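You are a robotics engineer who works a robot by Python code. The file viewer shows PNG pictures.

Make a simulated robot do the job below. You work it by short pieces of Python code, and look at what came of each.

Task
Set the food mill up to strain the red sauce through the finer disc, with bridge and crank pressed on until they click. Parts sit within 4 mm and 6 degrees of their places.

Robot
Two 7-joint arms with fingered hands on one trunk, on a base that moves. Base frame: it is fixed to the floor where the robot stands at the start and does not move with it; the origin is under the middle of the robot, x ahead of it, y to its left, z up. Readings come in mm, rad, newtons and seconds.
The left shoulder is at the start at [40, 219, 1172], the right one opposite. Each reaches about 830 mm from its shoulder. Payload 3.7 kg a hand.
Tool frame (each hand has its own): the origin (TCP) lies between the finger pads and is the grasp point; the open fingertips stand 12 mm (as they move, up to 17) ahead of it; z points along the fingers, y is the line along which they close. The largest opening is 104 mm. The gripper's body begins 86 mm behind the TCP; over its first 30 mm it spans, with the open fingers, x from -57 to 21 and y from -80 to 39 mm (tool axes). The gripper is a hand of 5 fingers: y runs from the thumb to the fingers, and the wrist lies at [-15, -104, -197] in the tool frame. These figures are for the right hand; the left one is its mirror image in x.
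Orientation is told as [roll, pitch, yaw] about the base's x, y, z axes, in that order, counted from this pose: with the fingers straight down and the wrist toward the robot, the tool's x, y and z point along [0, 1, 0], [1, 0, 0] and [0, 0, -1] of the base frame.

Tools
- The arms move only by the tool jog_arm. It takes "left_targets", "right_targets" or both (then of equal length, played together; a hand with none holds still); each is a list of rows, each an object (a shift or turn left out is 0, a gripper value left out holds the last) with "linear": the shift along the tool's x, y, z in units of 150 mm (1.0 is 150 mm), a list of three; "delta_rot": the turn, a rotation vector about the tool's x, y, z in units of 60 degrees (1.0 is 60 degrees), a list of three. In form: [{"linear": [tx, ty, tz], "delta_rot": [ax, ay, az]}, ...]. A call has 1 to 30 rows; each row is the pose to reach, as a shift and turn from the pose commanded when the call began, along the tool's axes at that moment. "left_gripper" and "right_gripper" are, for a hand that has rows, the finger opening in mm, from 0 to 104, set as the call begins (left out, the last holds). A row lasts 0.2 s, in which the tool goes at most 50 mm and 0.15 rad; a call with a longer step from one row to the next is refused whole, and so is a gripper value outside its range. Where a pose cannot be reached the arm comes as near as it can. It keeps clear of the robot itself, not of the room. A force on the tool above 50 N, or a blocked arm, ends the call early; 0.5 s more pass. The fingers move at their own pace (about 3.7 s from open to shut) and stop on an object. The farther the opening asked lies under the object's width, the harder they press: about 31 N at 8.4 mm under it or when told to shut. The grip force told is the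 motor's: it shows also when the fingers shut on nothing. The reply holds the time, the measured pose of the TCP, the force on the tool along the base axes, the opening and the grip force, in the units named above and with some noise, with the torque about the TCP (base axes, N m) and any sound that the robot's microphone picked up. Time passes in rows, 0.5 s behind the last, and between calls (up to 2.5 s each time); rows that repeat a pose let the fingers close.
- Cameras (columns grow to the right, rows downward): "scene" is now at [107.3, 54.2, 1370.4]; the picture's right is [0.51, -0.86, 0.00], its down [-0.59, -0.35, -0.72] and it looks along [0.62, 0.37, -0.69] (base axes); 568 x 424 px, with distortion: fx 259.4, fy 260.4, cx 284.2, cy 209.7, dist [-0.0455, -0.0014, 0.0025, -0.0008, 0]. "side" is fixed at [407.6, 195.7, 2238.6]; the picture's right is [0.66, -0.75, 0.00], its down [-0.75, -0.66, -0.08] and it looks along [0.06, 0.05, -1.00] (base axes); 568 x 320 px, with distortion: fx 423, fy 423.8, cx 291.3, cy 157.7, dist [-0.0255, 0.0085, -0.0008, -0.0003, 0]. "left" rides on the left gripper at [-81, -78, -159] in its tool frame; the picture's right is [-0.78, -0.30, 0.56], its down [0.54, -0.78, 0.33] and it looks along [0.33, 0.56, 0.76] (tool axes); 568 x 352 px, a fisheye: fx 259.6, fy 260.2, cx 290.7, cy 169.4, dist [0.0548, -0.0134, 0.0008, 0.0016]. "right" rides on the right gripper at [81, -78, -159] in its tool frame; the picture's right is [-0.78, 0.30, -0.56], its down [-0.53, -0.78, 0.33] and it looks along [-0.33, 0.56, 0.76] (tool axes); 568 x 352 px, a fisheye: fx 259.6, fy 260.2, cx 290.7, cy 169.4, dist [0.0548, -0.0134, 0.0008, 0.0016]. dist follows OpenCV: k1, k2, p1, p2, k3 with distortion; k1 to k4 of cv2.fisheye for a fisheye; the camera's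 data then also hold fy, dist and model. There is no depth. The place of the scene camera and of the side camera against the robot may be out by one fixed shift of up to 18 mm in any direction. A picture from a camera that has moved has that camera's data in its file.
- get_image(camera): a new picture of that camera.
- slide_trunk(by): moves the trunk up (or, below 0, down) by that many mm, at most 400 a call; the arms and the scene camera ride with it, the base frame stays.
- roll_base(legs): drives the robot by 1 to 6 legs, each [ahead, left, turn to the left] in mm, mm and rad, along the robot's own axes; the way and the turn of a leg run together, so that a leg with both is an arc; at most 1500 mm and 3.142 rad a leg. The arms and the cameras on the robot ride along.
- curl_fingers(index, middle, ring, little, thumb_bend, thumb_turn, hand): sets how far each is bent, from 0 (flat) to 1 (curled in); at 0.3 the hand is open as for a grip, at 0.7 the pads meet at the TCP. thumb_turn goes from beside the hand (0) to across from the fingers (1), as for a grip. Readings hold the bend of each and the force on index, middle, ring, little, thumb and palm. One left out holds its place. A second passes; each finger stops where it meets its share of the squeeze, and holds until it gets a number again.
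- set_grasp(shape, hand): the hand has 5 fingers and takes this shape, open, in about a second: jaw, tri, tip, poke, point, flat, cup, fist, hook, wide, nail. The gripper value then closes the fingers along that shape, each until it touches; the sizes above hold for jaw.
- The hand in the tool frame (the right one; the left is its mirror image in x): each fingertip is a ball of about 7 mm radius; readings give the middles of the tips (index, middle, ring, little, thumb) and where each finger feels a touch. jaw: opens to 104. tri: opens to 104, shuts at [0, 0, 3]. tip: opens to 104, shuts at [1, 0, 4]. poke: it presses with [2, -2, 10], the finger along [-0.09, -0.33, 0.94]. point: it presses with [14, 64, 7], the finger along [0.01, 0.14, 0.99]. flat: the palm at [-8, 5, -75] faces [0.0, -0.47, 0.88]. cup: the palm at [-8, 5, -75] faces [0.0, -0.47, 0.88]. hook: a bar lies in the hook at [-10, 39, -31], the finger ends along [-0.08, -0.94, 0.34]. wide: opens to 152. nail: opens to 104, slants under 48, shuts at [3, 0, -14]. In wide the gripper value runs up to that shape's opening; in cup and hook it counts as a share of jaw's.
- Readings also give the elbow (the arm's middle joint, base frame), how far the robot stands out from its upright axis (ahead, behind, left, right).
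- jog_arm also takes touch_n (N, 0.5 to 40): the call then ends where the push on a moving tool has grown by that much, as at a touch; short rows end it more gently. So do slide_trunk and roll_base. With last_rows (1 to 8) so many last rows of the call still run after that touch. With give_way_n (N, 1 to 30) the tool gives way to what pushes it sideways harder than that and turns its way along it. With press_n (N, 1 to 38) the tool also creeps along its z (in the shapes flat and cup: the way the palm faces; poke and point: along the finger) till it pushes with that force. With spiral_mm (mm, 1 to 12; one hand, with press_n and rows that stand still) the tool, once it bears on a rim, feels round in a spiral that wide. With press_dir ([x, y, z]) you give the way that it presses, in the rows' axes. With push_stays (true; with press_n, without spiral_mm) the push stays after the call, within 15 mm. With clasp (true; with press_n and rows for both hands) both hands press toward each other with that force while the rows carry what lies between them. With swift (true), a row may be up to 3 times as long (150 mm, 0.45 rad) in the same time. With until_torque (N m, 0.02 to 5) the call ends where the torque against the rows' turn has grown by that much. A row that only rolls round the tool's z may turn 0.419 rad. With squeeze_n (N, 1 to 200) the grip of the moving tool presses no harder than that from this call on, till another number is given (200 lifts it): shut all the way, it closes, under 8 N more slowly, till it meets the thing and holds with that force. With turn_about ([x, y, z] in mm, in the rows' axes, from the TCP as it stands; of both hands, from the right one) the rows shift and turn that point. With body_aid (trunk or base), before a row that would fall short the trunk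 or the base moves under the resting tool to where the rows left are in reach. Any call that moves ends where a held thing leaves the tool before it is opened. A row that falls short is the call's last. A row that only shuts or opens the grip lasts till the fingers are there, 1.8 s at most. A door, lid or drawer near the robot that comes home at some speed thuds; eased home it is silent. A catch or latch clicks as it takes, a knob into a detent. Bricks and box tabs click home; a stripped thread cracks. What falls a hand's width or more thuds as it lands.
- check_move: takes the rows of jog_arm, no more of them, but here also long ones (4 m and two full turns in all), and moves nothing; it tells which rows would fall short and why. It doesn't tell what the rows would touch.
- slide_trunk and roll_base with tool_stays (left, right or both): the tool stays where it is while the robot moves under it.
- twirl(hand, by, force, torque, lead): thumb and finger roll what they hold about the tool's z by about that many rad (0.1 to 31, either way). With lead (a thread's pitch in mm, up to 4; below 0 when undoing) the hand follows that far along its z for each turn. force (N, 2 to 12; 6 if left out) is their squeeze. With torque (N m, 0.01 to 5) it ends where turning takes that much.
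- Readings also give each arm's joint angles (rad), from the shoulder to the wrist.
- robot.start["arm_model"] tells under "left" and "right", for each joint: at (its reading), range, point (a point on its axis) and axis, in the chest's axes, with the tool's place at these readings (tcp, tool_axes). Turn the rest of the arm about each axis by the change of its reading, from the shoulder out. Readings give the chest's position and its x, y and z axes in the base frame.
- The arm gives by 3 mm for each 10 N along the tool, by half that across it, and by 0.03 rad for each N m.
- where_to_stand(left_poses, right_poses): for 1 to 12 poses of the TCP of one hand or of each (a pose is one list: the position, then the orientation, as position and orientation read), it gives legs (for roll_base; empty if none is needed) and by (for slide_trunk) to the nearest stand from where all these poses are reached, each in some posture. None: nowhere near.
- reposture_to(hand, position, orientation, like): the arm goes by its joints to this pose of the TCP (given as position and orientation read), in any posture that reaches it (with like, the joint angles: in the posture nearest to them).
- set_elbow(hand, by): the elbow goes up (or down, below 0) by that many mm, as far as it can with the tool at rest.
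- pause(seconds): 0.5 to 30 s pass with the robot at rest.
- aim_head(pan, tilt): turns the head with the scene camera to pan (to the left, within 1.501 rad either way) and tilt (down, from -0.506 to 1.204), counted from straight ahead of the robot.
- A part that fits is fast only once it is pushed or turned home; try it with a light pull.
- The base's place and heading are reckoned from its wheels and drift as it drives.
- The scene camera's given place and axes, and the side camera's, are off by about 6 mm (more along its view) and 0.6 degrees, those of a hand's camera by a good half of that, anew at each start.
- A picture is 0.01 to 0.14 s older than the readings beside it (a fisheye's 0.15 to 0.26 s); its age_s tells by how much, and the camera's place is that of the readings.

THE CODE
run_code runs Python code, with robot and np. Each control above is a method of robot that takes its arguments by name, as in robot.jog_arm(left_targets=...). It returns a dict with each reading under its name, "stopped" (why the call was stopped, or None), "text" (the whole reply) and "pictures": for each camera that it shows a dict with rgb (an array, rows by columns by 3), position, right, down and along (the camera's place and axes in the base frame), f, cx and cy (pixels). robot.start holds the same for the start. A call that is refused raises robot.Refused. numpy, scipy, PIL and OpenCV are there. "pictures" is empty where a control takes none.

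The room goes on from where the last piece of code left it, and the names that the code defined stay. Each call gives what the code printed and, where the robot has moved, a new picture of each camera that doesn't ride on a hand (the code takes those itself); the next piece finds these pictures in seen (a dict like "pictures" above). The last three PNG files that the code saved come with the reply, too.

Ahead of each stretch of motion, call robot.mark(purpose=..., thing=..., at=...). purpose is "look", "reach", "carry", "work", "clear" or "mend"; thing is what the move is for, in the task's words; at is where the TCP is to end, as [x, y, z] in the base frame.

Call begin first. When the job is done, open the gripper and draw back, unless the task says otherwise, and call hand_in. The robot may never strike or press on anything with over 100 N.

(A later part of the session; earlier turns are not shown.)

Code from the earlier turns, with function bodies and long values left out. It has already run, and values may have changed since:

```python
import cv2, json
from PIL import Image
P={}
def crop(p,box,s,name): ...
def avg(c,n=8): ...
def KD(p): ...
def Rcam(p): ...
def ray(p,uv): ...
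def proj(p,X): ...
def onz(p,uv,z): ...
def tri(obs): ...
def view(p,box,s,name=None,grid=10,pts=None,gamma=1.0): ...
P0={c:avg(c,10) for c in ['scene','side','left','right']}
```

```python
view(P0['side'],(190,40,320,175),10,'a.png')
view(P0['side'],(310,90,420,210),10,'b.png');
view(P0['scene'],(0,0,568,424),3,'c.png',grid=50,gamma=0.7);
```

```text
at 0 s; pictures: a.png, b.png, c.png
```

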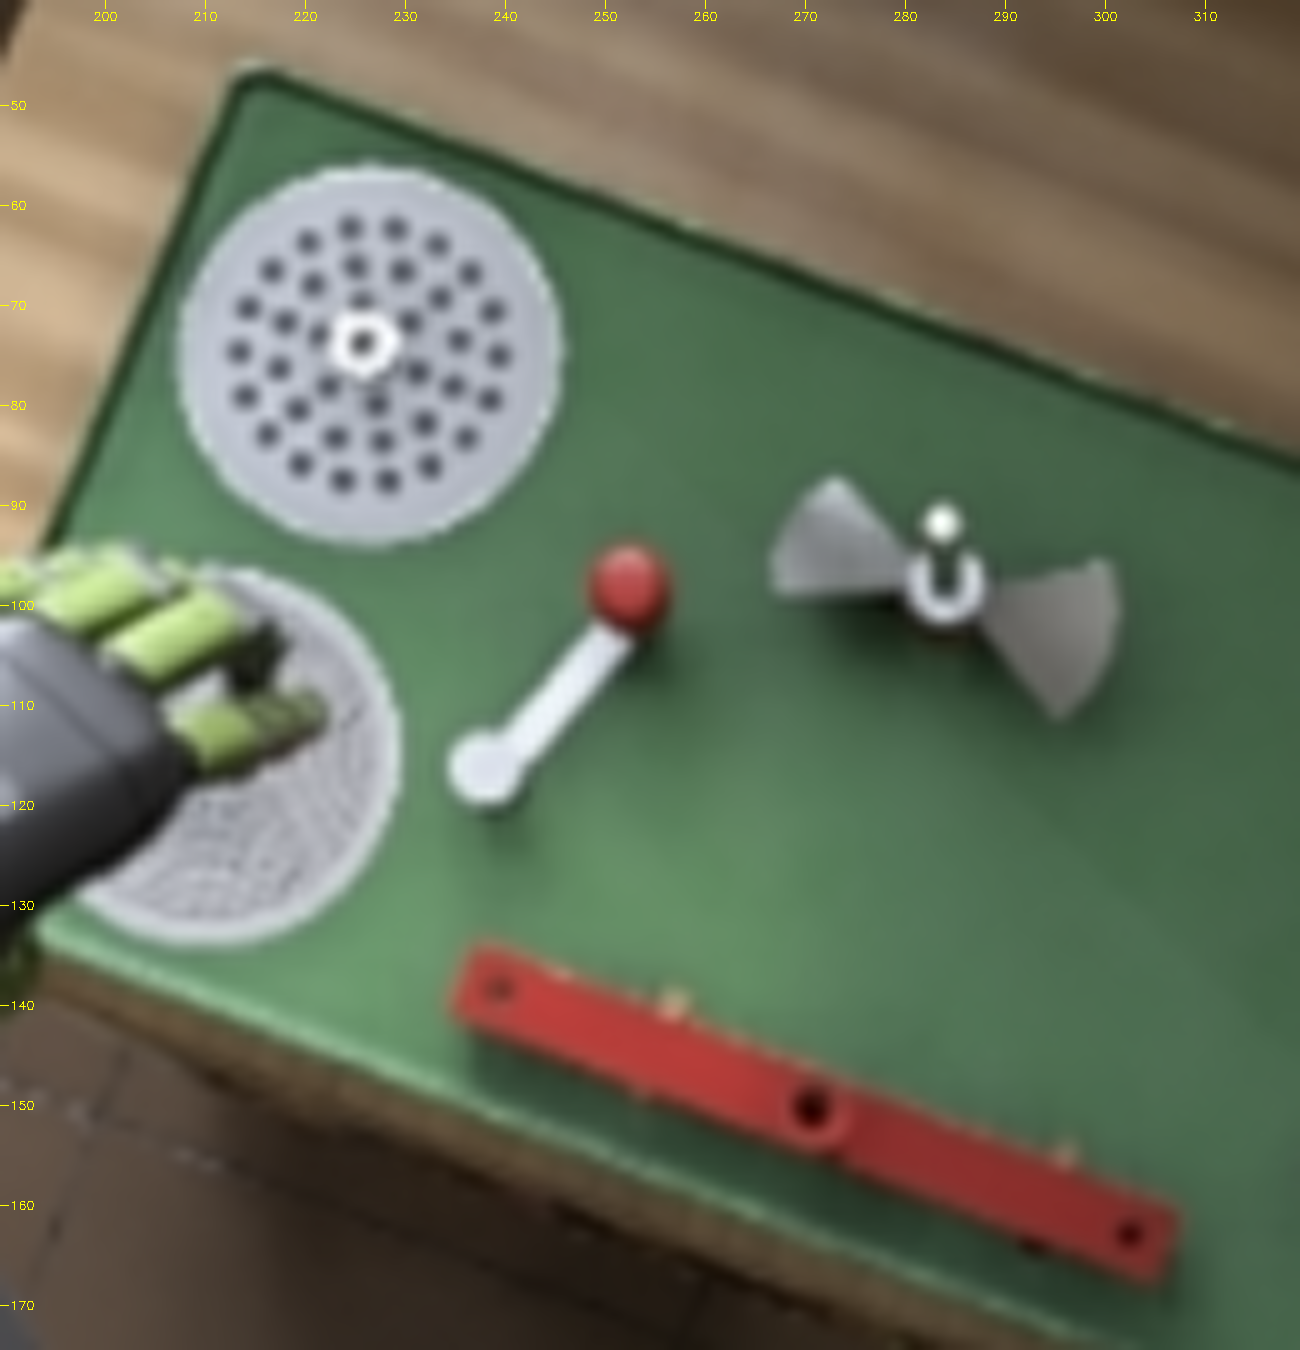

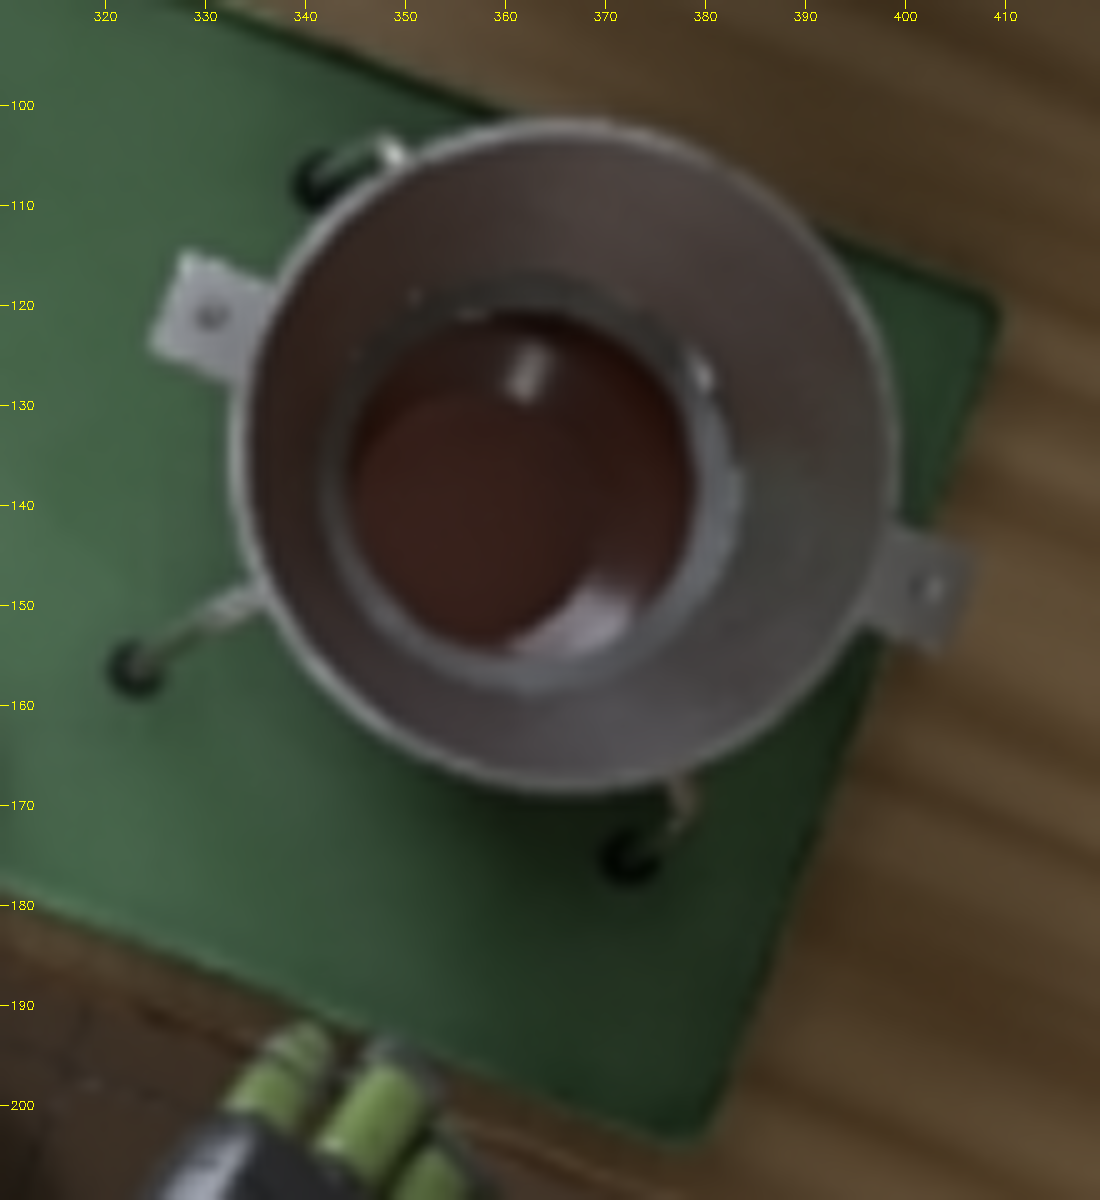

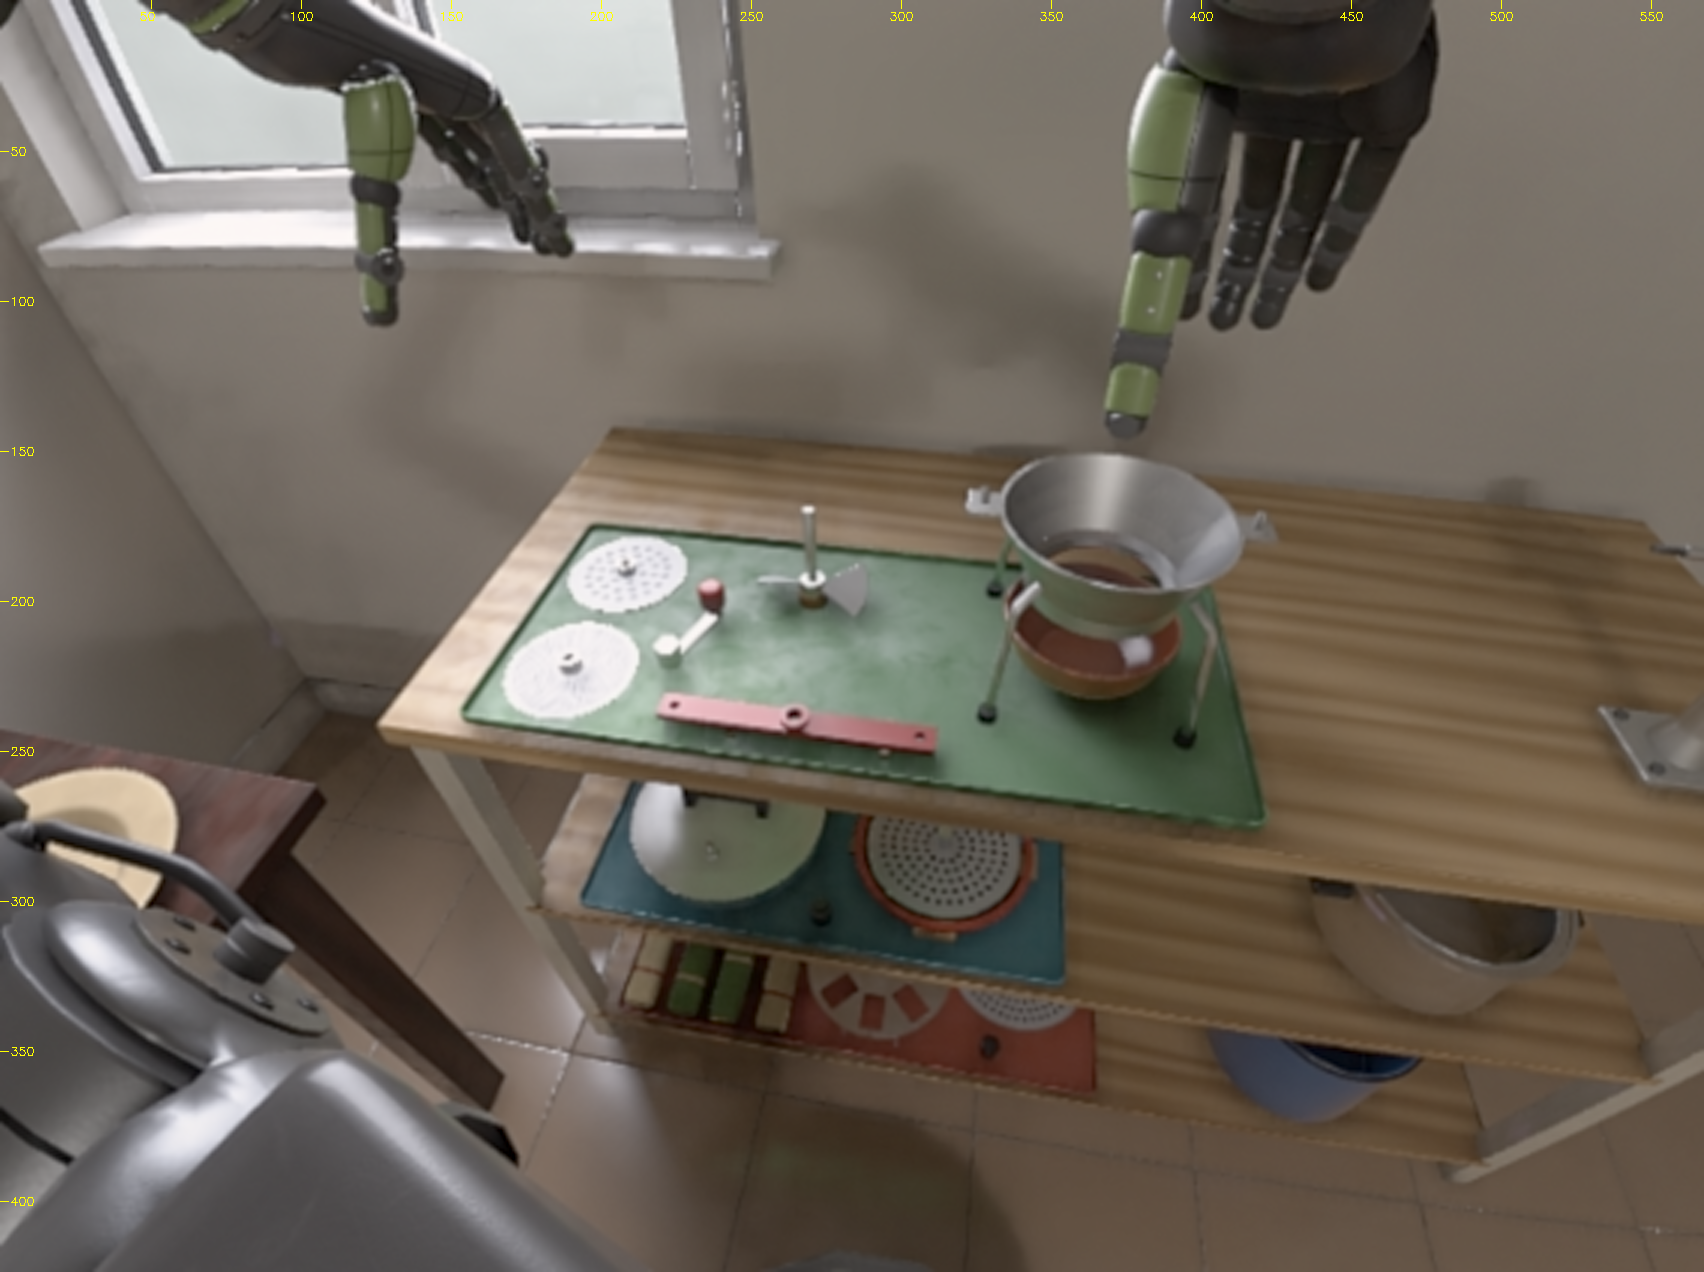

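```python
from scipy.optimize import least_squares
from scipy.spatial.transform import Rotation as Rot
def z2(box,s,X,Y): return np.array([box[0]+(X+0.5)/s-0.5,box[1]+(Y+0.5)/s-0.5])
O={c:{} for c in P0}
def add(c,box,s,**k):
    for n,(X,Y) in k.items(): O[c][n]=z2(box,s,X,Y)
add('right',(0,50),8,coarse=(283,225),fine=(67,663),shaft=(902,207),chub=(377,640),bL=(394,904),bC=(778,993),bR=(1183,1095),phub=(898,396))
add('right',(170,65),9,fFL=(163,430),fNL=(48,993),fNR=(664,1124),eLf=(128,240),eLn=(97,358))
add('left',(275,110),6,coarse=(190,634),fine=(428,892),shaft=(454,125),chub=(542,654),bL=(738,711),bC=(942,453),bR=(1128,209),phub=(535,226))
add('left',(380,0),9,fFL=(184,783),fNL=(718,1058),fNR=(1022,585),eLf=(168,575),eLn=(292,627))
add('scene',(150,160),9,coarse=(527,248),fine=(356,530),shaft=(1074,88),chub=(651,494),bL=(673,675),bC=(1033,701),bR=(1409,767),phub=(1087,296))
add('scene',(315,140),9,fFL=(148,510),fNL=(126,882),fNR=(719,953),eLf=(75,210),eLn=(66,270))
add('side',(190,40),10,coarse=(363,343),shaft=(941,523),chub=(485,768),bL=(500,989),bC=(812,1108),bR=(1130,1234),phub=(945,584))
add('side',(310,90),10,fFL=(322,182),fNL=(136,670),fNR=(629,857),eLf=(187,251),eLn=(150,347))
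names=list(O['right']); cams=['scene','side','left','right']
def corr(p,d):
    # d: shift(3) and rotvec(3) in the camera's own axes
    R=Rcam(p); q=dict(p); q['position']=np.array(p['position'])+d[:3]@R
    R2=Rot.from_rotvec(d[3:]).as_matrix().T@R
    q['right'],q['down'],q['along']=R2; return q
X0=np.array([tri([(P0[c],O[c][n]) for c in cams if n in O[c]])[0] for n in names])
for n in names:
    print(n,np.round(tri([(P0[c],O[c][n]) for c in ['left','right']])[0],1),np.round(tri([(P0[c],O[c][n]) for c in cams if n in O[c]])[0],1))
sig={'scene':(10,0.007),'side':(12,0.007),'left':(2.5,0.004),'right':(2.5,0.004)}
def res(x):
    d=x[:24].reshape(4,6);X=x[24:].reshape(-1,3);r=[]
    for i,c in enumerate(cams):
        q=corr(P0[c],d[i])
        for j,n in enumerate(names):
            if n in O[c]: r+=list((proj(q,X[j])-O[c][n])/(0.5 if n[0] in 'e' or n[:2] in('fF','fN') else 0.25))
        r+=list(d[i,:3]/sig[c][0])+list(d[i,3:]/sig[c][1])
    return np.array(r)
s=least_squares(res,np.r_[np.zeros(24),X0.ravel()],x_scale='jac')
print(s.cost)
CD={c:s.x[:24].reshape(4,6)[i] for i,c in enumerate(cams)}
for c in cams: print(c,np.round(CD[c],4), np.round(CD[c][:3]@Rcam(P0[c]),1))
XP=dict(zip(names,s.x[24:].reshape(-1,3)))
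cov=np.linalg.inv(s.jac.T@s.jac); sd=np.sqrt(np.diag(cov))[24:].reshape(-1,3)
for n,e in zip(names,sd): print(n,np.round(XP[n],1),np.round(e,1))
Q0={c:corr(P0[c],CD[c]) for c in cams}
```

```text
coarse [558.2 612.2 834.7] [559.1 618.5 827.7]
fine [417.6 560.  830.9] [417.3 559.2 832.7]
shaft [620.  400.7 946.3] [622.4 407.8 938.3]
chub [476.1 479.7 840.3] [476.6 485.4 835.5]
bL [422.4 425.2 838.5] [423.4 431.6 831.3]
bC [461.3 318.6 850.8] [461.3 323.8 848. ]
bR [498.8 213.6 849.8] [498.3 218.3 848. ]
phub [620.8 401.1 858.2] [622.5 407.6 850.8]
fFL [717.4 238.  845.8] [724.6 242.9 833.9]
fNL [558.2 176.8 842.7] [559.3 181.1 837.8]
fNR [613.4  20.4 854.3] [617.9  20.7 844.7]
eLf [ 640.3  247.3 1010.2] [ 644.8  252.8 1002.1]
eLn [ 611.5  236.1 1009.4] [ 615.2  241.8 1002.5]
17.05024366241432
scene [ 7.93900e+00 -2.08290e+00 -1.10665e+01  5.30000e-03 -5.00000e-03
  9.70000e-03] [ -1.6 -10.2   9.2]
side [ 5.7992e+00  9.4633e+00  4.9243e+00  0.0000e+00  1.9000e-03 -1.8000e-03] [ -2.9 -10.3  -5.6]
left [ 8.8750e-01 -9.6410e-01  5.9164e+00 -2.8000e-03  2.2000e-03 -4.2000e-03] [ 3.8  0.8 -4.7]
right [ 1.1256e+00  1.1392e+00 -5.3890e+00  4.0000e-04  1.0000e-04  2.7000e-03] [-3.5  0.3  4.4]
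coarse [550.  602.  852.9] [3.7 4.8 7.3]
fine [413.6 549.7 852.9] [2.7 4.2 7.2]
shaft [616.2 400.8 951.5] [4.1 2.8 5.8]
chub [471.4 474.7 856.5] [3.  3.4 7. ]
bL [420.  423.  850.4] [2.6 3.  6.9]
bC [459.1 319.  859.1] [2.8 2.4 6.8]
bR [497.9 215.1 852.4] [3.1 2.3 6.9]
phub [616.4 400.7 865.3] [4.2 2.9 6.9]
fFL [721.8 239.2 840.2] [5.5 2.6 7.5]
fNL [559.2 177.8 840.8] [3.8 2.6 7.3]
fNR [620.6  15.7 841.6] [4.5 3.7 7.4]
eLf [ 642.7  249.  1007.5] [4.4 2.3 5.3]
eLn [ 613.4  238.  1007.5] [4.1 2.2 5.2]
at 0 s; pictures: none, as the robot has not moved
```

```python
def res2(x):
    X=dict(zip(names,x[24:].reshape(-1,3)))
    e=[X['bL'][2]-X['bR'][2],X['fine'][2]-X['coarse'][2],X['fFL'][2]-X['fNL'][2],X['fNR'][2]-X['fNL'][2],X['eLf'][2]-X['eLn'][2],X['shaft'][0]-X['phub'][0],X['shaft'][1]-X['phub'][1]]
    return np.r_[res(x),np.array(e)/0.2]
s=least_squares(res2,s.x,x_scale='jac'); print(s.cost)
CD={c:s.x[:24].reshape(4,6)[i] for i,c in enumerate(cams)}
XP=dict(zip(names,s.x[24:].reshape(-1,3)))
Q0={c:corr(P0[c],CD[c]) for c in cams}
for c in cams: print(c,np.round(CD[c],4))
for n in names: print(n,np.round(XP[n],1))
def circ(c,r,n=72):
    t=np.linspace(0,2*np.pi,n,endpoint=False); return np.array(c)+np.c_[r*np.cos(t),r*np.sin(t),0*t]
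def fitcirc(obs,x0):
    def f(x):
        r=[]
        for p,uvs in obs:
            X=onz(p,np.array(uvs),x[2]); r+=list(np.hypot(X[:,0]-x[0],X[:,1]-x[1])-x[3])
        return np.array(r)
    s=least_squares(f,x0); return np.round(s.x,1),np.round(np.std(s.fun),2)
Z=lambda box,s,L:[z2(box,s,*a) for a in L]
rim=[(Q0['side'],Z((310,90),10,[(236,450),(565,125),(893,450),(565,787),(330,225),(800,225),(335,690),(800,688)])),
 (Q0['right'],Z((170,65),9,[(232,400),(530,122),(300,630),(450,785),(320,205),(720,878),(1012,600)])),
 (Q0['scene'],Z((315,140),9,[(174,255),(480,105),(470,492),(300,425),(888,350),(660,513)])),
 (Q0['left'],Z((380,0),9,[(108,280),(500,540),(960,230),(300,510),(800,460)]))]
print('rim',fitcirc(rim,[670,128,1005,95]))
hole=[(Q0['side'],Z((310,90),10,[(349,480),(520,311),(695,485),(500,655),(400,360),(645,360),(400,605)])),
 (Q0['right'],Z((170,65),9,[(322,580),(480,432),(722,660),(370,468),(690,560),(680,775)])),
 (Q0['scene'],Z((315,140),9,[(330,410),(450,377),(600,440),(648,495)])),
 (Q0['left'],Z((380,0),9,[(352,440),(580,294),(790,440),(440,335),(720,338)]))]
print('hole',fitcirc(hole,[670,128,930,50]))
neck=[(Q0['side'],Z((310,90),10,[(318,480),(530,270),(742,490),(530,692)])),
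 (Q0['right'],Z((170,65),9,[(480,395),(786,650),(750,520)])),
 (Q0['scene'],Z((315,140),9,[(450,330),(690,450),(340,345),(600,375)])),
 ]
print('neck',fitcirc(neck,[670,128,930,60]))
disc=[(Q0['left'],Z((275,110),6,[(285,897),(450,721),(612,890),(445,1071),(335,775),(565,770),(562,1020),(332,1020)])),
 (Q0['right'],Z((0,50),8,[(135,478),(290,650),(50,914),(200,842),(250,535)])),
 (Q0['scene'],Z((150,160),9,[(157,610),(420,425),(568,530),(320,716)])),
 (Q0['side'],Z((190,40),10,[(402,755),(205,946),(345,620),(345,888)]))]
print('disc',fitcirc(disc,[413,550,835,60]))
hub=Z((275,110),6,[(398,892),(459,892),(428,859),(428,925)])
print(onz(Q0['left'],np.array(hub),XP['fine'][2]))
print('post L',tri([(Q0['side'],z2((310,90),10,211,316)),(Q0['right'],z2((170,65),9,173,321)),(Q0['scene'],z2((315,140),9,122,245)),(Q0['left'],z2((380,0),9,262,558))]))
print('post L top',tri([(Q0['side'],z2((310,90),10,215,313)),(Q0['scene'],z2((315,140),9,122,205)),(Q0['left'],z2((380,0),9,240,505))]))
print('post R',tri([(Q0['side'],z2((310,90),10,922,590)),(Q0['right'],z2((170,65),9,1072,619)),(Q0['scene'],z2((315,140),9,938,325))]))
print('post R top',tri([(Q0['side'],z2((310,90),10,932,585)),(Q0['right'],z2((170,65),9,1099,590)),(Q0['scene'],z2((315,140),9,951,283))]))
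print('knob top',tri([(Q0['side'],z2((190,40),10,628,583)),(Q0['right'],z2((0,50),8,539,402)),(Q0['scene'],z2((150,160),9,781,318)),(Q0['left'],z2((275,110),6,434,474))]))
view(Q0['scene'],(315,140,435,280),9,'b.png',gamma=0.6)
view(Q0['side'],(310,90,420,210),10,'a.png',gamma=0.6);
```

```text
17.576956629295523
scene [ 7.90550e+00 -1.97790e+00 -1.11493e+01  5.60000e-03 -5.50000e-03
  1.12000e-02]
side [ 6.2004e+00  9.0426e+00  5.0800e+00 -2.0000e-04  1.3000e-03 -2.3000e-03]
left [ 9.8210e-01 -9.2330e-01  6.0047e+00 -3.1000e-03  1.6000e-03 -3.8000e-03]
right [ 1.1815e+00  1.0841e+00 -5.5079e+00  4.0000e-04 -7.0000e-04  3.0000e-03]
coarse [549.6 602.  853.8]
fine [413.4 549.8 853.8]
shaft [616.1 401.1 951.6]
chub [471.1 474.9 857.2]
bL [419.7 423.1 851.7]
bC [459.  319.5 859.4]
bR [498.  215.5 851.7]
phub [616.1 401.1 865.8]
fFL [721.4 239.7 840.6]
fNL [559.1 178.2 840.6]
fNR [620.9  16.  840.6]
eLf [ 642.6  249.3 1007.3]
eLn [ 613.3  238.3 1007.3]
rim (array([ 672.1,  127.2, 1006.8,   96.2]), np.float64(0.8))
hole (array([671.9, 127.7, 932.5,  53.9]), np.float64(1.02))
neck (array([671.2, 125.8, 944.7,  64.6]), np.float64(1.78))
disc (array([413.2, 550.5, 839.3,  64.4]), np.float64(0.49))
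[[418.19766041 560.57727226 853.83551503]
 [408.3010743  539.18505402 853.83551503]
 [424.24232556 545.24208635 853.83551503]
 [402.40550485 554.63118986 853.83551503]]
post L (array([ 633.23571657,  231.12787521, 1006.40504831]), [array([0. , 0.1]), array([ 0.1, -0.2]), array([-0.2,  0.3]), array([-0.1, -0.3])])
post L top (array([ 632.59420408,  231.31943205, 1021.62966696]), [array([-0.1, -0.4]), array([ 0.2, -0.3]), array([0.7, 0.4])])
post R (array([ 710.52166903,   23.11764504, 1007.51263855]), [array([-0.,  0.]), array([-0., -0.]), array([0.1, 0. ])])
post R top (array([ 710.34923817,   24.12863633, 1021.17715652]), [array([-0.1, -0.1]), array([0.1, 0.2]), array([ 0.1, -0. ])])
knob top (array([546.06459373, 477.95064564, 874.74646927]), [array([-0.2, -0.1]), array([-0.1,  0.2]), array([-0.,  0.]), array([ 0.1, -0.3])])
at 0 s; pictures: b.png, a.png
```

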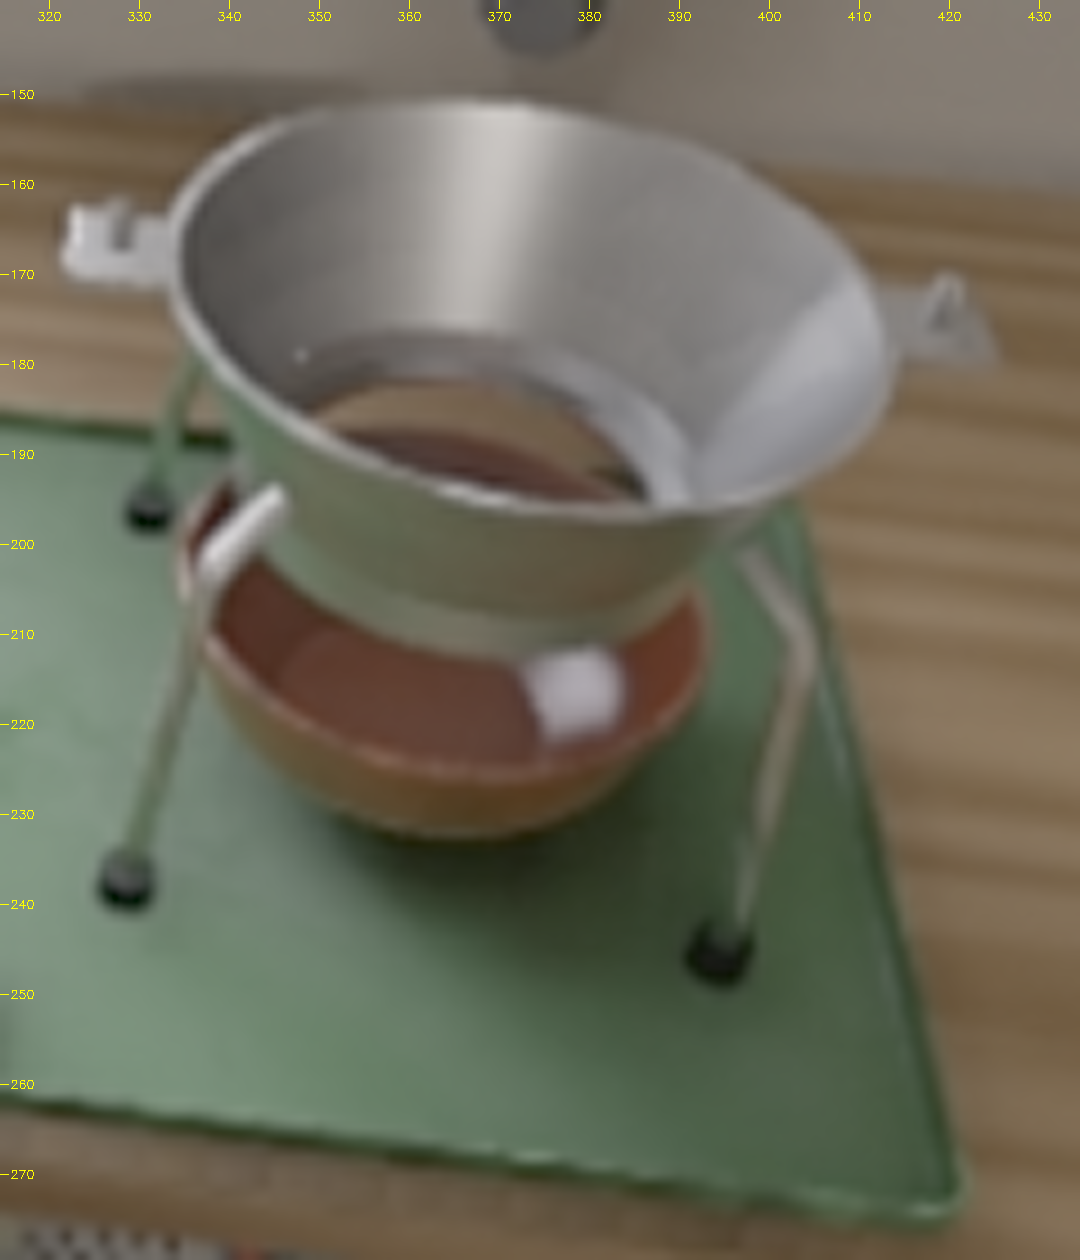

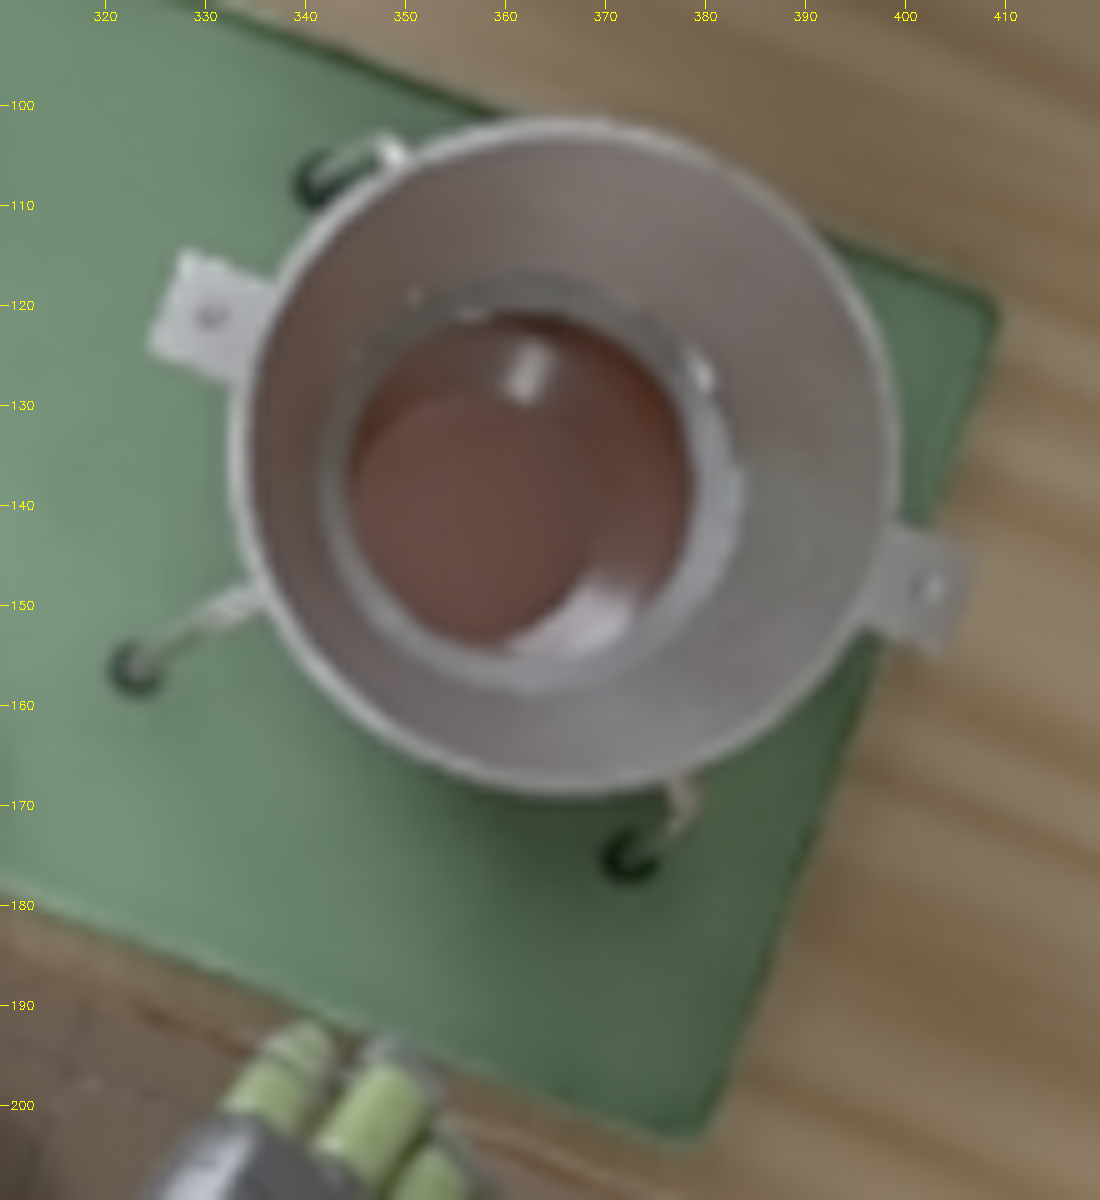

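```python
R0=np.array([[0,1,0],[1,0,0],[0,0,-1.]]).T
def Rof(rpy): return Rot.from_euler('xyz',rpy).as_matrix()@R0
def Ryaw(d): return Rof([0,0,np.radians(d)])
LAST=dict(robot.start)
CMD={h:(np.array(LAST[h+'_position'],float),Rof(LAST[h+'_orientation'])) for h in ['left','right']}
def rows_for(h,poses):
    p0,Rc=CMD[h]
    return [{'linear':list(map(float,Rc.T@(np.array(p)-p0)/150)),'delta_rot':list(map(float,Rot.from_matrix(Rc.T@R).as_rotvec()/np.radians(60)))} for p,R in poses]
y=np.radians
print(robot.where_to_stand(left_poses=[[413,550,850,0,0,y(20)],[672,127,945,0,0,y(20)],[616,401,925,0,0,y(20)],[672,127,1130,0,0,y(20)],[459,319,848,0,0,y(20.5)],[471,475,850,0,0,y(80)],[710,23,1030,0,0,0]]))
r=robot.check_move(left_targets=rows_for('left',[((413,550,960),Ryaw(20)),((413,550,850),Ryaw(20)),((413,550,1000),Ryaw(20)),((616,401,925),Ryaw(20)),((459,319,848),Ryaw(20)),((471,475,850),Ryaw(80))]))
print(r['text'])
r=robot.check_move(right_targets=rows_for('right',[((470,-200,1170),Ryaw(45))]))
print(r['text'])
```

```text
{'stopped': None, 'text': 'legs: [[75.0, -75.0, 0.0]]\nby: 0.0', 'legs': [[75.0, -75.0, 0.0]], 'by': 0.0, 'pictures': {}}
every row is in reach
left fingertips at the last pose, as now bent (base frame): [[486.0, 530.0, 849.0], [470.0, 534.0, 848.0], [453.0, 538.0, 852.0], [438.0, 538.0, 871.0], [460.0, 416.0, 850.0]]
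every row is in reach
right fingertips at the last pose, as now bent (base frame): [[505.0, -157.0, 1168.0], [518.0, -168.0, 1167.0], [530.0, -180.0, 1171.0], [539.0, -192.0, 1190.0], [427.0, -244.0, 1169.0]]
at 0 s; pictures: scene, side
```

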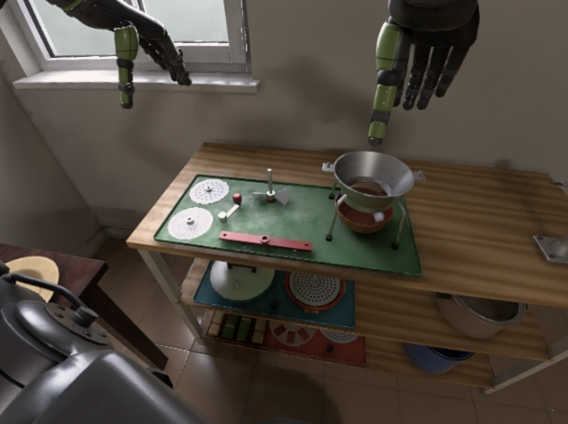

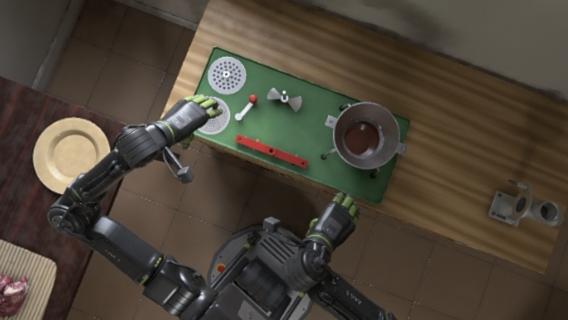

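```python
for ps in [[672,127,945,0,0,y(20)],[672,127,1010,0,0,y(20.5)],[672,127,1080,0,0,y(20.5)],[672,127,1130,0,0,y(20)],[672,127,1130,0,0,y(0)],[710,23,1030,0,0,0],[710,23,1030,0,0,y(-15)],[710,23,1030,0,0,y(20)],[710,23,1070,0,0,y(-15)]]:
    print(ps,robot.where_to_stand(left_poses=[ps])['text'].replace('\n',' '))
L=[((413,550,960),Ryaw(20)),((413,550,850),Ryaw(20)),((450,500,1060),Ryaw(20)),((672,127,1060),Ryaw(20)),((672,127,945),Ryaw(20)),((672,127,1130),Ryaw(20)),((672,127,1130),Ryaw(0)),((710,23,1030),Ryaw(0)),((710,23,1030),Ryaw(-15))]
r=robot.check_move(left_targets=rows_for('left',L),right_targets=rows_for('right',[((450,-260,1170),Ryaw(45))]*len(L)))
print(r['text'])
print('table edge',onz(Q0['scene'],np.array([[127,241],[568,297.]]),832), 'back',onz(Q0['scene'],np.array([[204,143],[548,174.]]),832))
```

```text
[672, 127, 945, 0, 0, np.float64(0.3490658503988659)] legs: [[75.0, 0.0, 0.0]] by: 0.0
[672, 127, 1010, 0, 0, np.float64(0.35779249665883756)] legs: [[0.0, 0.0, -0.262]] by: 0.0
[672, 127, 1080, 0, 0, np.float64(0.35779249665883756)] legs: [[75.0, -75.0, 0.0]] by: 0.0
[672, 127, 1130, 0, 0, np.float64(0.3490658503988659)] legs: [[75.0, -75.0, 0.0]] by: 0.0
[672, 127, 1130, 0, 0, np.float64(0.0)] legs: [[75.0, 0.0, 0.0]] by: 0.0
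[710, 23, 1030, 0, 0, 0] legs: [[75.0, 0.0, 0.0], [0.0, 0.0, -0.262]] by: 0.0
[710, 23, 1030, 0, 0, np.float64(-0.2617993877991494)] legs: [[150.0, 75.0, 0.0]] by: 0.0
[710, 23, 1030, 0, 0, np.float64(0.3490658503988659)] legs: [[150.0, 0.0, 0.0]] by: 0.0
[710, 23, 1070, 0, 0, np.float64(-0.2617993877991494)] legs: [[75.0, 0.0, 0.0], [0.0, 0.0, -0.262]] by: 0.0
every row is in reach
left fingertips at the last pose, as now bent (base frame): [[764.0, 2.0, 1030.0], [769.0, 18.0, 1029.0], [775.0, 34.0, 1033.0], [776.0, 49.0, 1052.0], [653.0, 38.0, 1031.0]]
right fingertips at the last pose, as now bent (base frame): [[485.0, -217.0, 1168.0], [498.0, -228.0, 1167.0], [510.0, -240.0, 1171.0], [519.0, -252.0, 1190.0], [407.0, -304.0, 1169.0]]
table edge [[ 274.24838001  659.1296774   832.        ]
 [ 681.29295185 -392.53939868  832.        ]] back [[ 787.19106311  851.55770291  832.        ]
 [1273.33860282 -424.59098002  832.        ]]
at 0 s; pictures: scene, side
```

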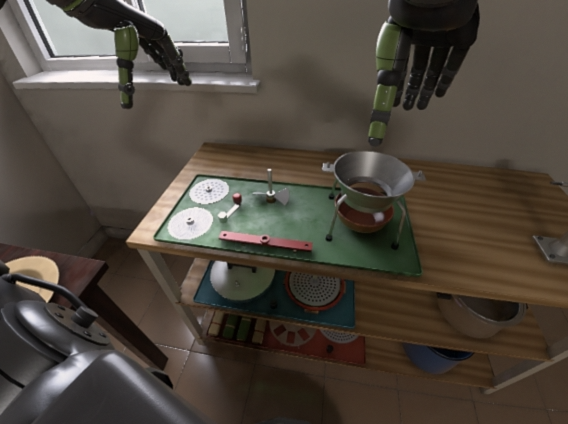

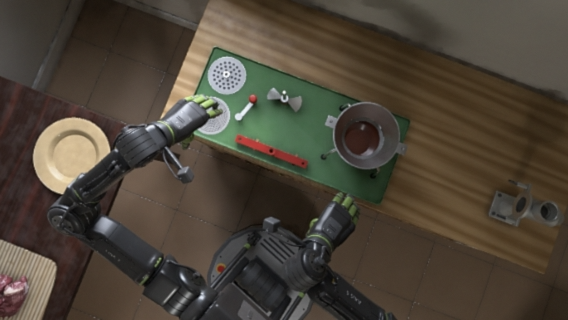

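```python
from scipy.spatial.transform import Slerp
from scipy.interpolate import PchipInterpolator
def path(h,wps,n=None,vmax=42,wmax=0.125,blend=40):
    # smooth path through waypoints with rounded corners, eased in and out
    P=[CMD[h][0]]+[np.array(p,float) for p,_ in wps]; Rs=[CMD[h][1]]+[R for _,R in wps]
    seg=[max(np.linalg.norm(P[i+1]-P[i]),Rot.from_matrix(Rs[i].T@Rs[i+1]).magnitude()/wmax*vmax,1e-3) for i in range(len(wps))]
    S=np.r_[0,np.cumsum(seg)]; P=np.array(P); sl=Slerp(S,Rot.from_matrix(Rs))
    lin=lambda s:np.array([np.interp(s,S,P[:,k]) for k in range(3)]).T
    if n is None: n=int(np.ceil(S[-1]/vmax))+2
    w=np.ones(n)
    if n>=5: w[0]=w[-1]=0.35; w[1]=w[-2]=0.75
    elif n>=3: w[0]=w[-1]=0.6
    ss=np.minimum(np.cumsum(w)/w.sum()*S[-1],S[-1]); out=[]
    for s_ in ss:
        b=min(blend,s_,S[-1]-s_)
        out.append((lin(np.linspace(s_-b,s_+b,21)).mean(0),sl(s_).as_matrix()))
    return out
def pose(h,r=None):
    r=r or LAST; return np.array(r[h+'_position'],float),Rof(r[h+'_orientation'])
def show(r,h='left'):
    global LAST; LAST=r
    for l in r['text'].split('\n'):
        if l.startswith(('right_' if h=='left' else 'left_','stands','chest axes','head pan','robot x','trunk travel')): continue
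        print(l)
def go(left=None,right=None,quiet=False,**k):
    a={}
    if left is not None: a['left_targets']=rows_for('left',left)
    if right is not None: a['right_targets']=rows_for('right',right)
    r=robot.jog_arm(**a,**k)
    for h,L in (('left',left),('right',right)):
        if L is None: continue
        if r['stopped'] or 'press_n' in k or 'give_way_n' in k: CMD[h]=(pose(h,r)[0],L[-1][1] if 'give_way_n' not in k else pose(h,r)[1])
        else: CMD[h]=(np.array(L[-1][0],float),L[-1][1])
    show(r); return r
def campose(h,p,R):
    q=dict(P0[h]); p0,R0_=pose(h,robot.start)
    q['position']=np.array(p)+R@R0_.T@(P0[h]['position']-p0)
    for k in ('right','down','along'): q[k]=R@R0_.T@P0[h][k]
    return q
Lp=path('left',[((413,550,1010),Ryaw(20)),((413,550,935),Ryaw(20))])
Rp=path('right',[((480,-170,1200),Ryaw(60))],n=len(Lp))
print(proj(campose('right',*Rp[-1]),[[672,127,1050],[633,231,1007],[710,23,1007]]))
c=robot.check_move(left_targets=rows_for('left',Lp),right_targets=rows_for('right',Rp))['text']; print(c)
if c.startswith('every row'):
    robot.mark(purpose='reach',thing='finer disc',at=[413,550,851])
    show(robot.set_grasp(shape='tri',hand='left'))
    r=go(Lp,Rp,left_gripper=48)
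    P1={c:avg(c,8) for c in cams}
    view(P1['left'],(0,0,568,352),3,'a.png',grid=50)
    view(P1['right'],(0,0,568,352),2,'b.png',grid=50)
```

```text
[[305.95977063  80.1042077 ]
 [273.46981896  50.85308495]
 [315.9147029  137.53621841]]
every row is in reach
left fingertips at the last pose, as now bent (base frame): [[469.0, 564.0, 934.0], [464.0, 580.0, 933.0], [459.0, 596.0, 937.0], [451.0, 609.0, 956.0], [357.0, 529.0, 935.0]]
right fingertips at the last pose, as now bent (base frame): [[502.0, -119.0, 1198.0], [518.0, -127.0, 1197.0], [532.0, -135.0, 1201.0], [544.0, -144.0, 1220.0], [449.0, -223.0, 1199.0]]
time: 0.9
left_position: [376.6, 445.6, 1234.3]
left_orientation: [-0.003, 0.003, 0.002]
left_ft_force: [0.6, -1.3, 0.1]
left_torque: [0.03, 0.01, -0.01]
left_finger_gap: 102.3
left_finger_force: 0.0
left_shape: tri
left_bend: [0.31, 0.3, 0.92, 0.92, 0.3, 0.97]
left_finger forces: [0.1, 0.0, 0.0, 0.0, 0.0, 0.1]
left_fingertips: [[-8.3, 58.1, 3.0], [9.0, 59.2, 4.1], [25.3, -7.6, -50.3], [35.9, -8.9, -55.8], [0.0, -58.3, 2.0]]
left_joint angles: [0.213, 1.848, 0.445, 1.742, 1.817, -1.527, 0.288]
left_elbow: [33.9, 523.2, 1268.4]
chest position: [0.8, 3.9, 1170.4]
time: 4.2
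left_position: [413.3, 550.5, 938.2]
left_orientation: [-0.002, 0.003, 0.351]
left_ft_force: [-0.8, 0.0, 0.4]
left_torque: [0.01, 0.04, -0.01]
left_finger_gap: 46.8
left_finger_force: 0.0
left_shape: tri
left_bend: [0.52, 0.52, 0.95, 0.96, 0.52, 1.0]
left_finger forces: [0.0, 0.1, 0.0, 0.1, 0.0, 0.0]
left_fingertips: [[-9.5, 30.8, 3.9], [7.9, 31.2, 3.6], [24.3, -7.2, -54.9], [35.2, -7.6, -61.8], [-0.4, -32.1, 3.6]]
left_joint angles: [-0.035, 0.97, 0.517, 1.801, 0.855, -1.463, 0.223]
left_elbow: [50.9, 485.2, 1000.4]
left joints allow a turn about the tool's z of: [1.92, -2.793]
right joints allow a turn about the tool's z of: [2.967, -1.222]
chest position: [1.7, 1.3, 1171.6]
at 4 s; pictures: scene, side, a.png, b.png
```

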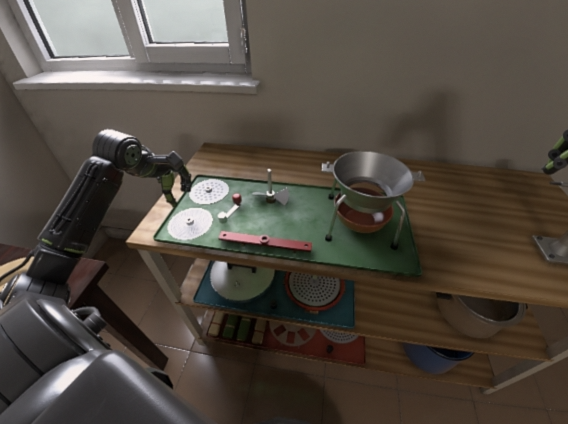

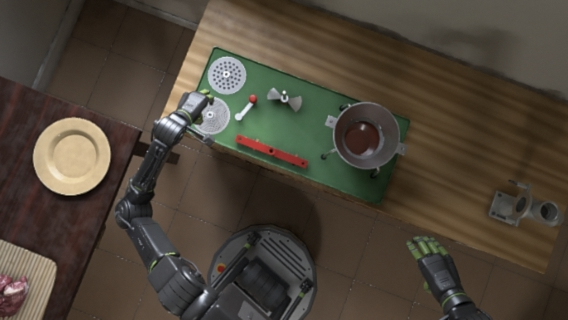

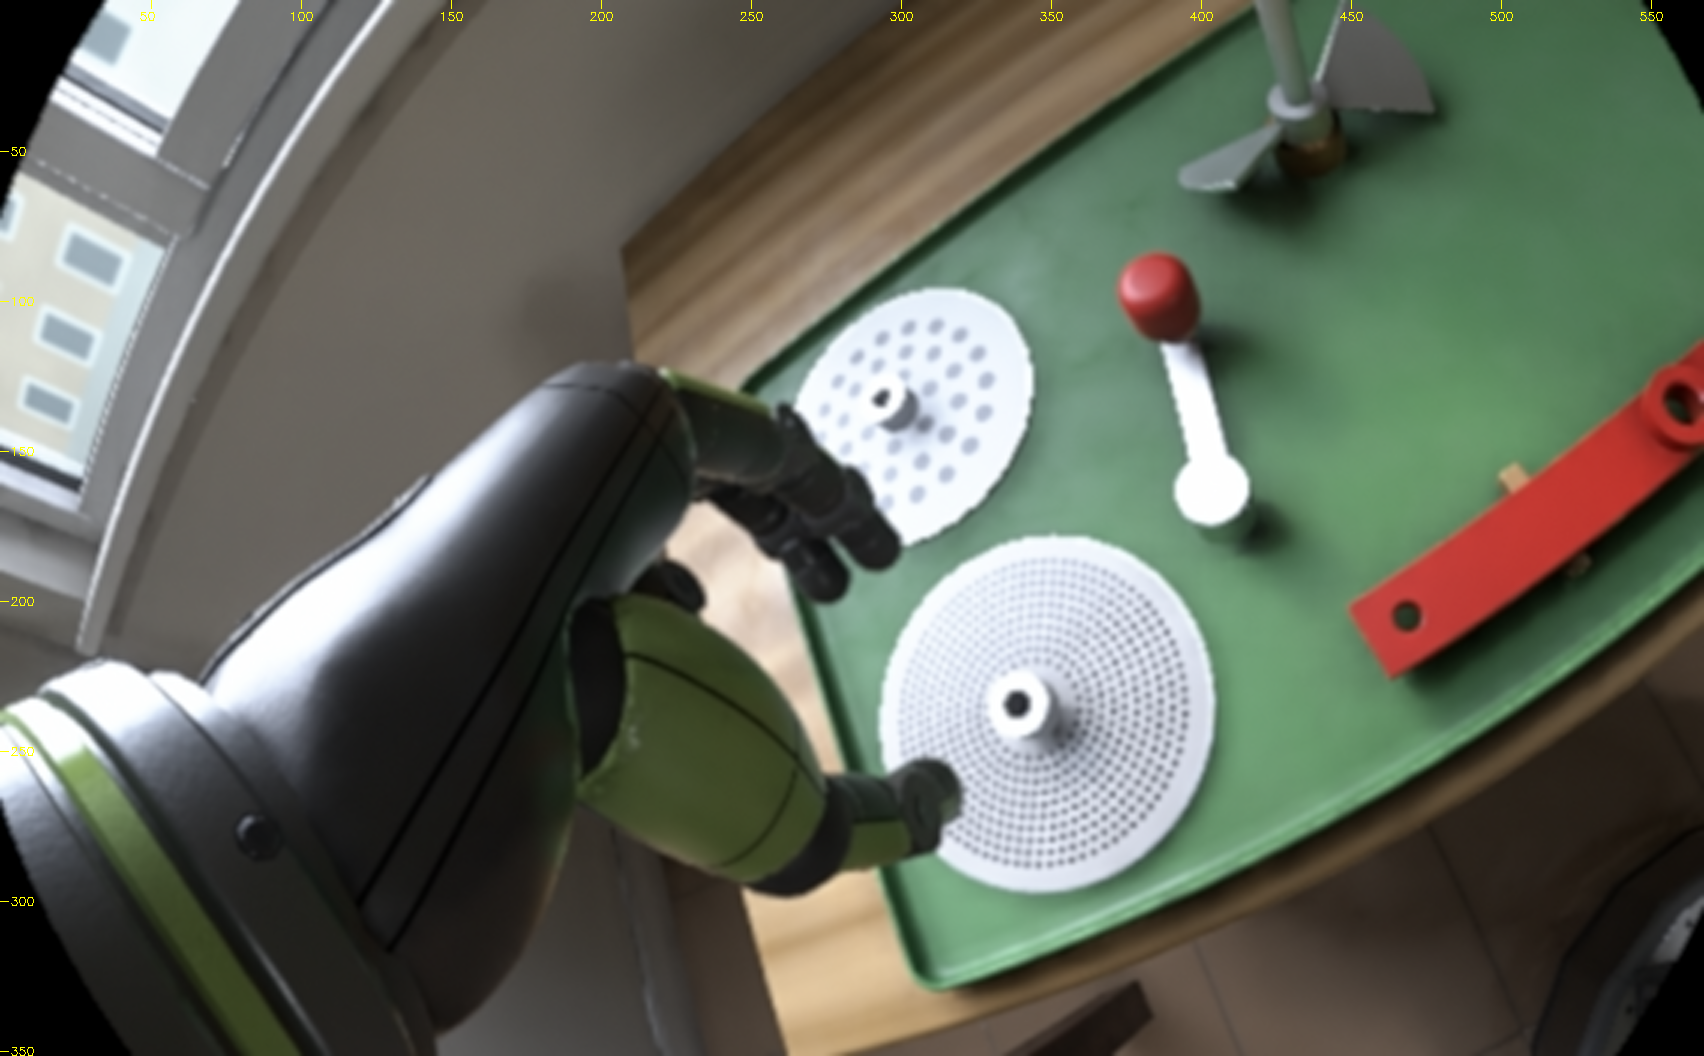

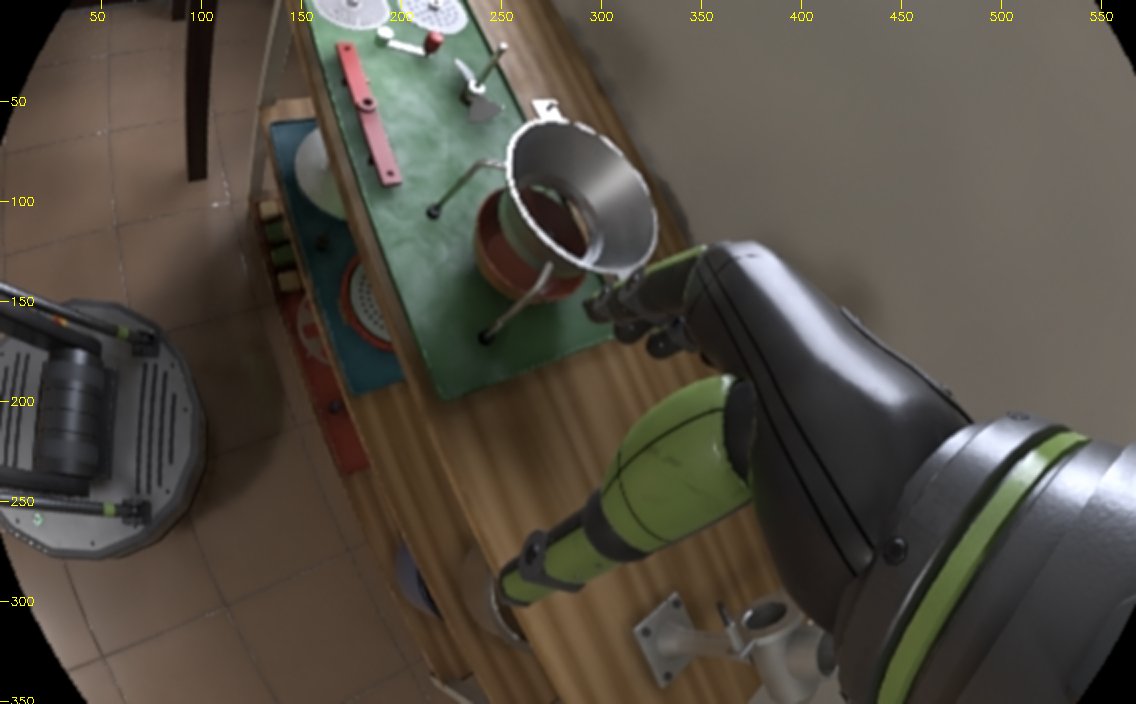

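```python
q=corr(P1['left'],CD['left'])
p,R=pose('left'); tips=p+np.array(LAST['left_fingertips'])[[0,1,4]]@R.T
view(q,(250,100,430,310),7,'a.png',pts=list(proj(q,np.array(list(XP.values()))))+list(proj(q,tips)))
print(proj(q,tips),proj(P1['left'],tips))
view(q,(360,0,568,235),6,'b.png',pts=proj(q,np.array(list(XP.values()))))
q=corr(P1['right'],CD['right'])
view(q,(150,0,340,180),7,'c.png',pts=proj(q,np.array(list(XP.values()))));
print(P1['left']['position'],R.T@(P1['left']['position']-p))
for i in range(3): print(robot.get_image(camera='left')['pictures']['left']['position'])
```

```text
[[291.17709338 179.48418108]
 [273.99938891 190.11385292]
 [307.55805743 259.92607106]] [[292.82921288 178.83336885]
 [276.12613607 189.27953184]
 [309.16495115 256.54961656]]
[ 367.8  446.7 1097.2] [ -82.14402637  -78.89276312 -158.60006576]
[ 367.8  446.7 1097.2]
[ 367.8  446.7 1097.2]
[ 367.8  446.7 1097.2]
at 4 s; pictures: a.png, b.png, c.png
```

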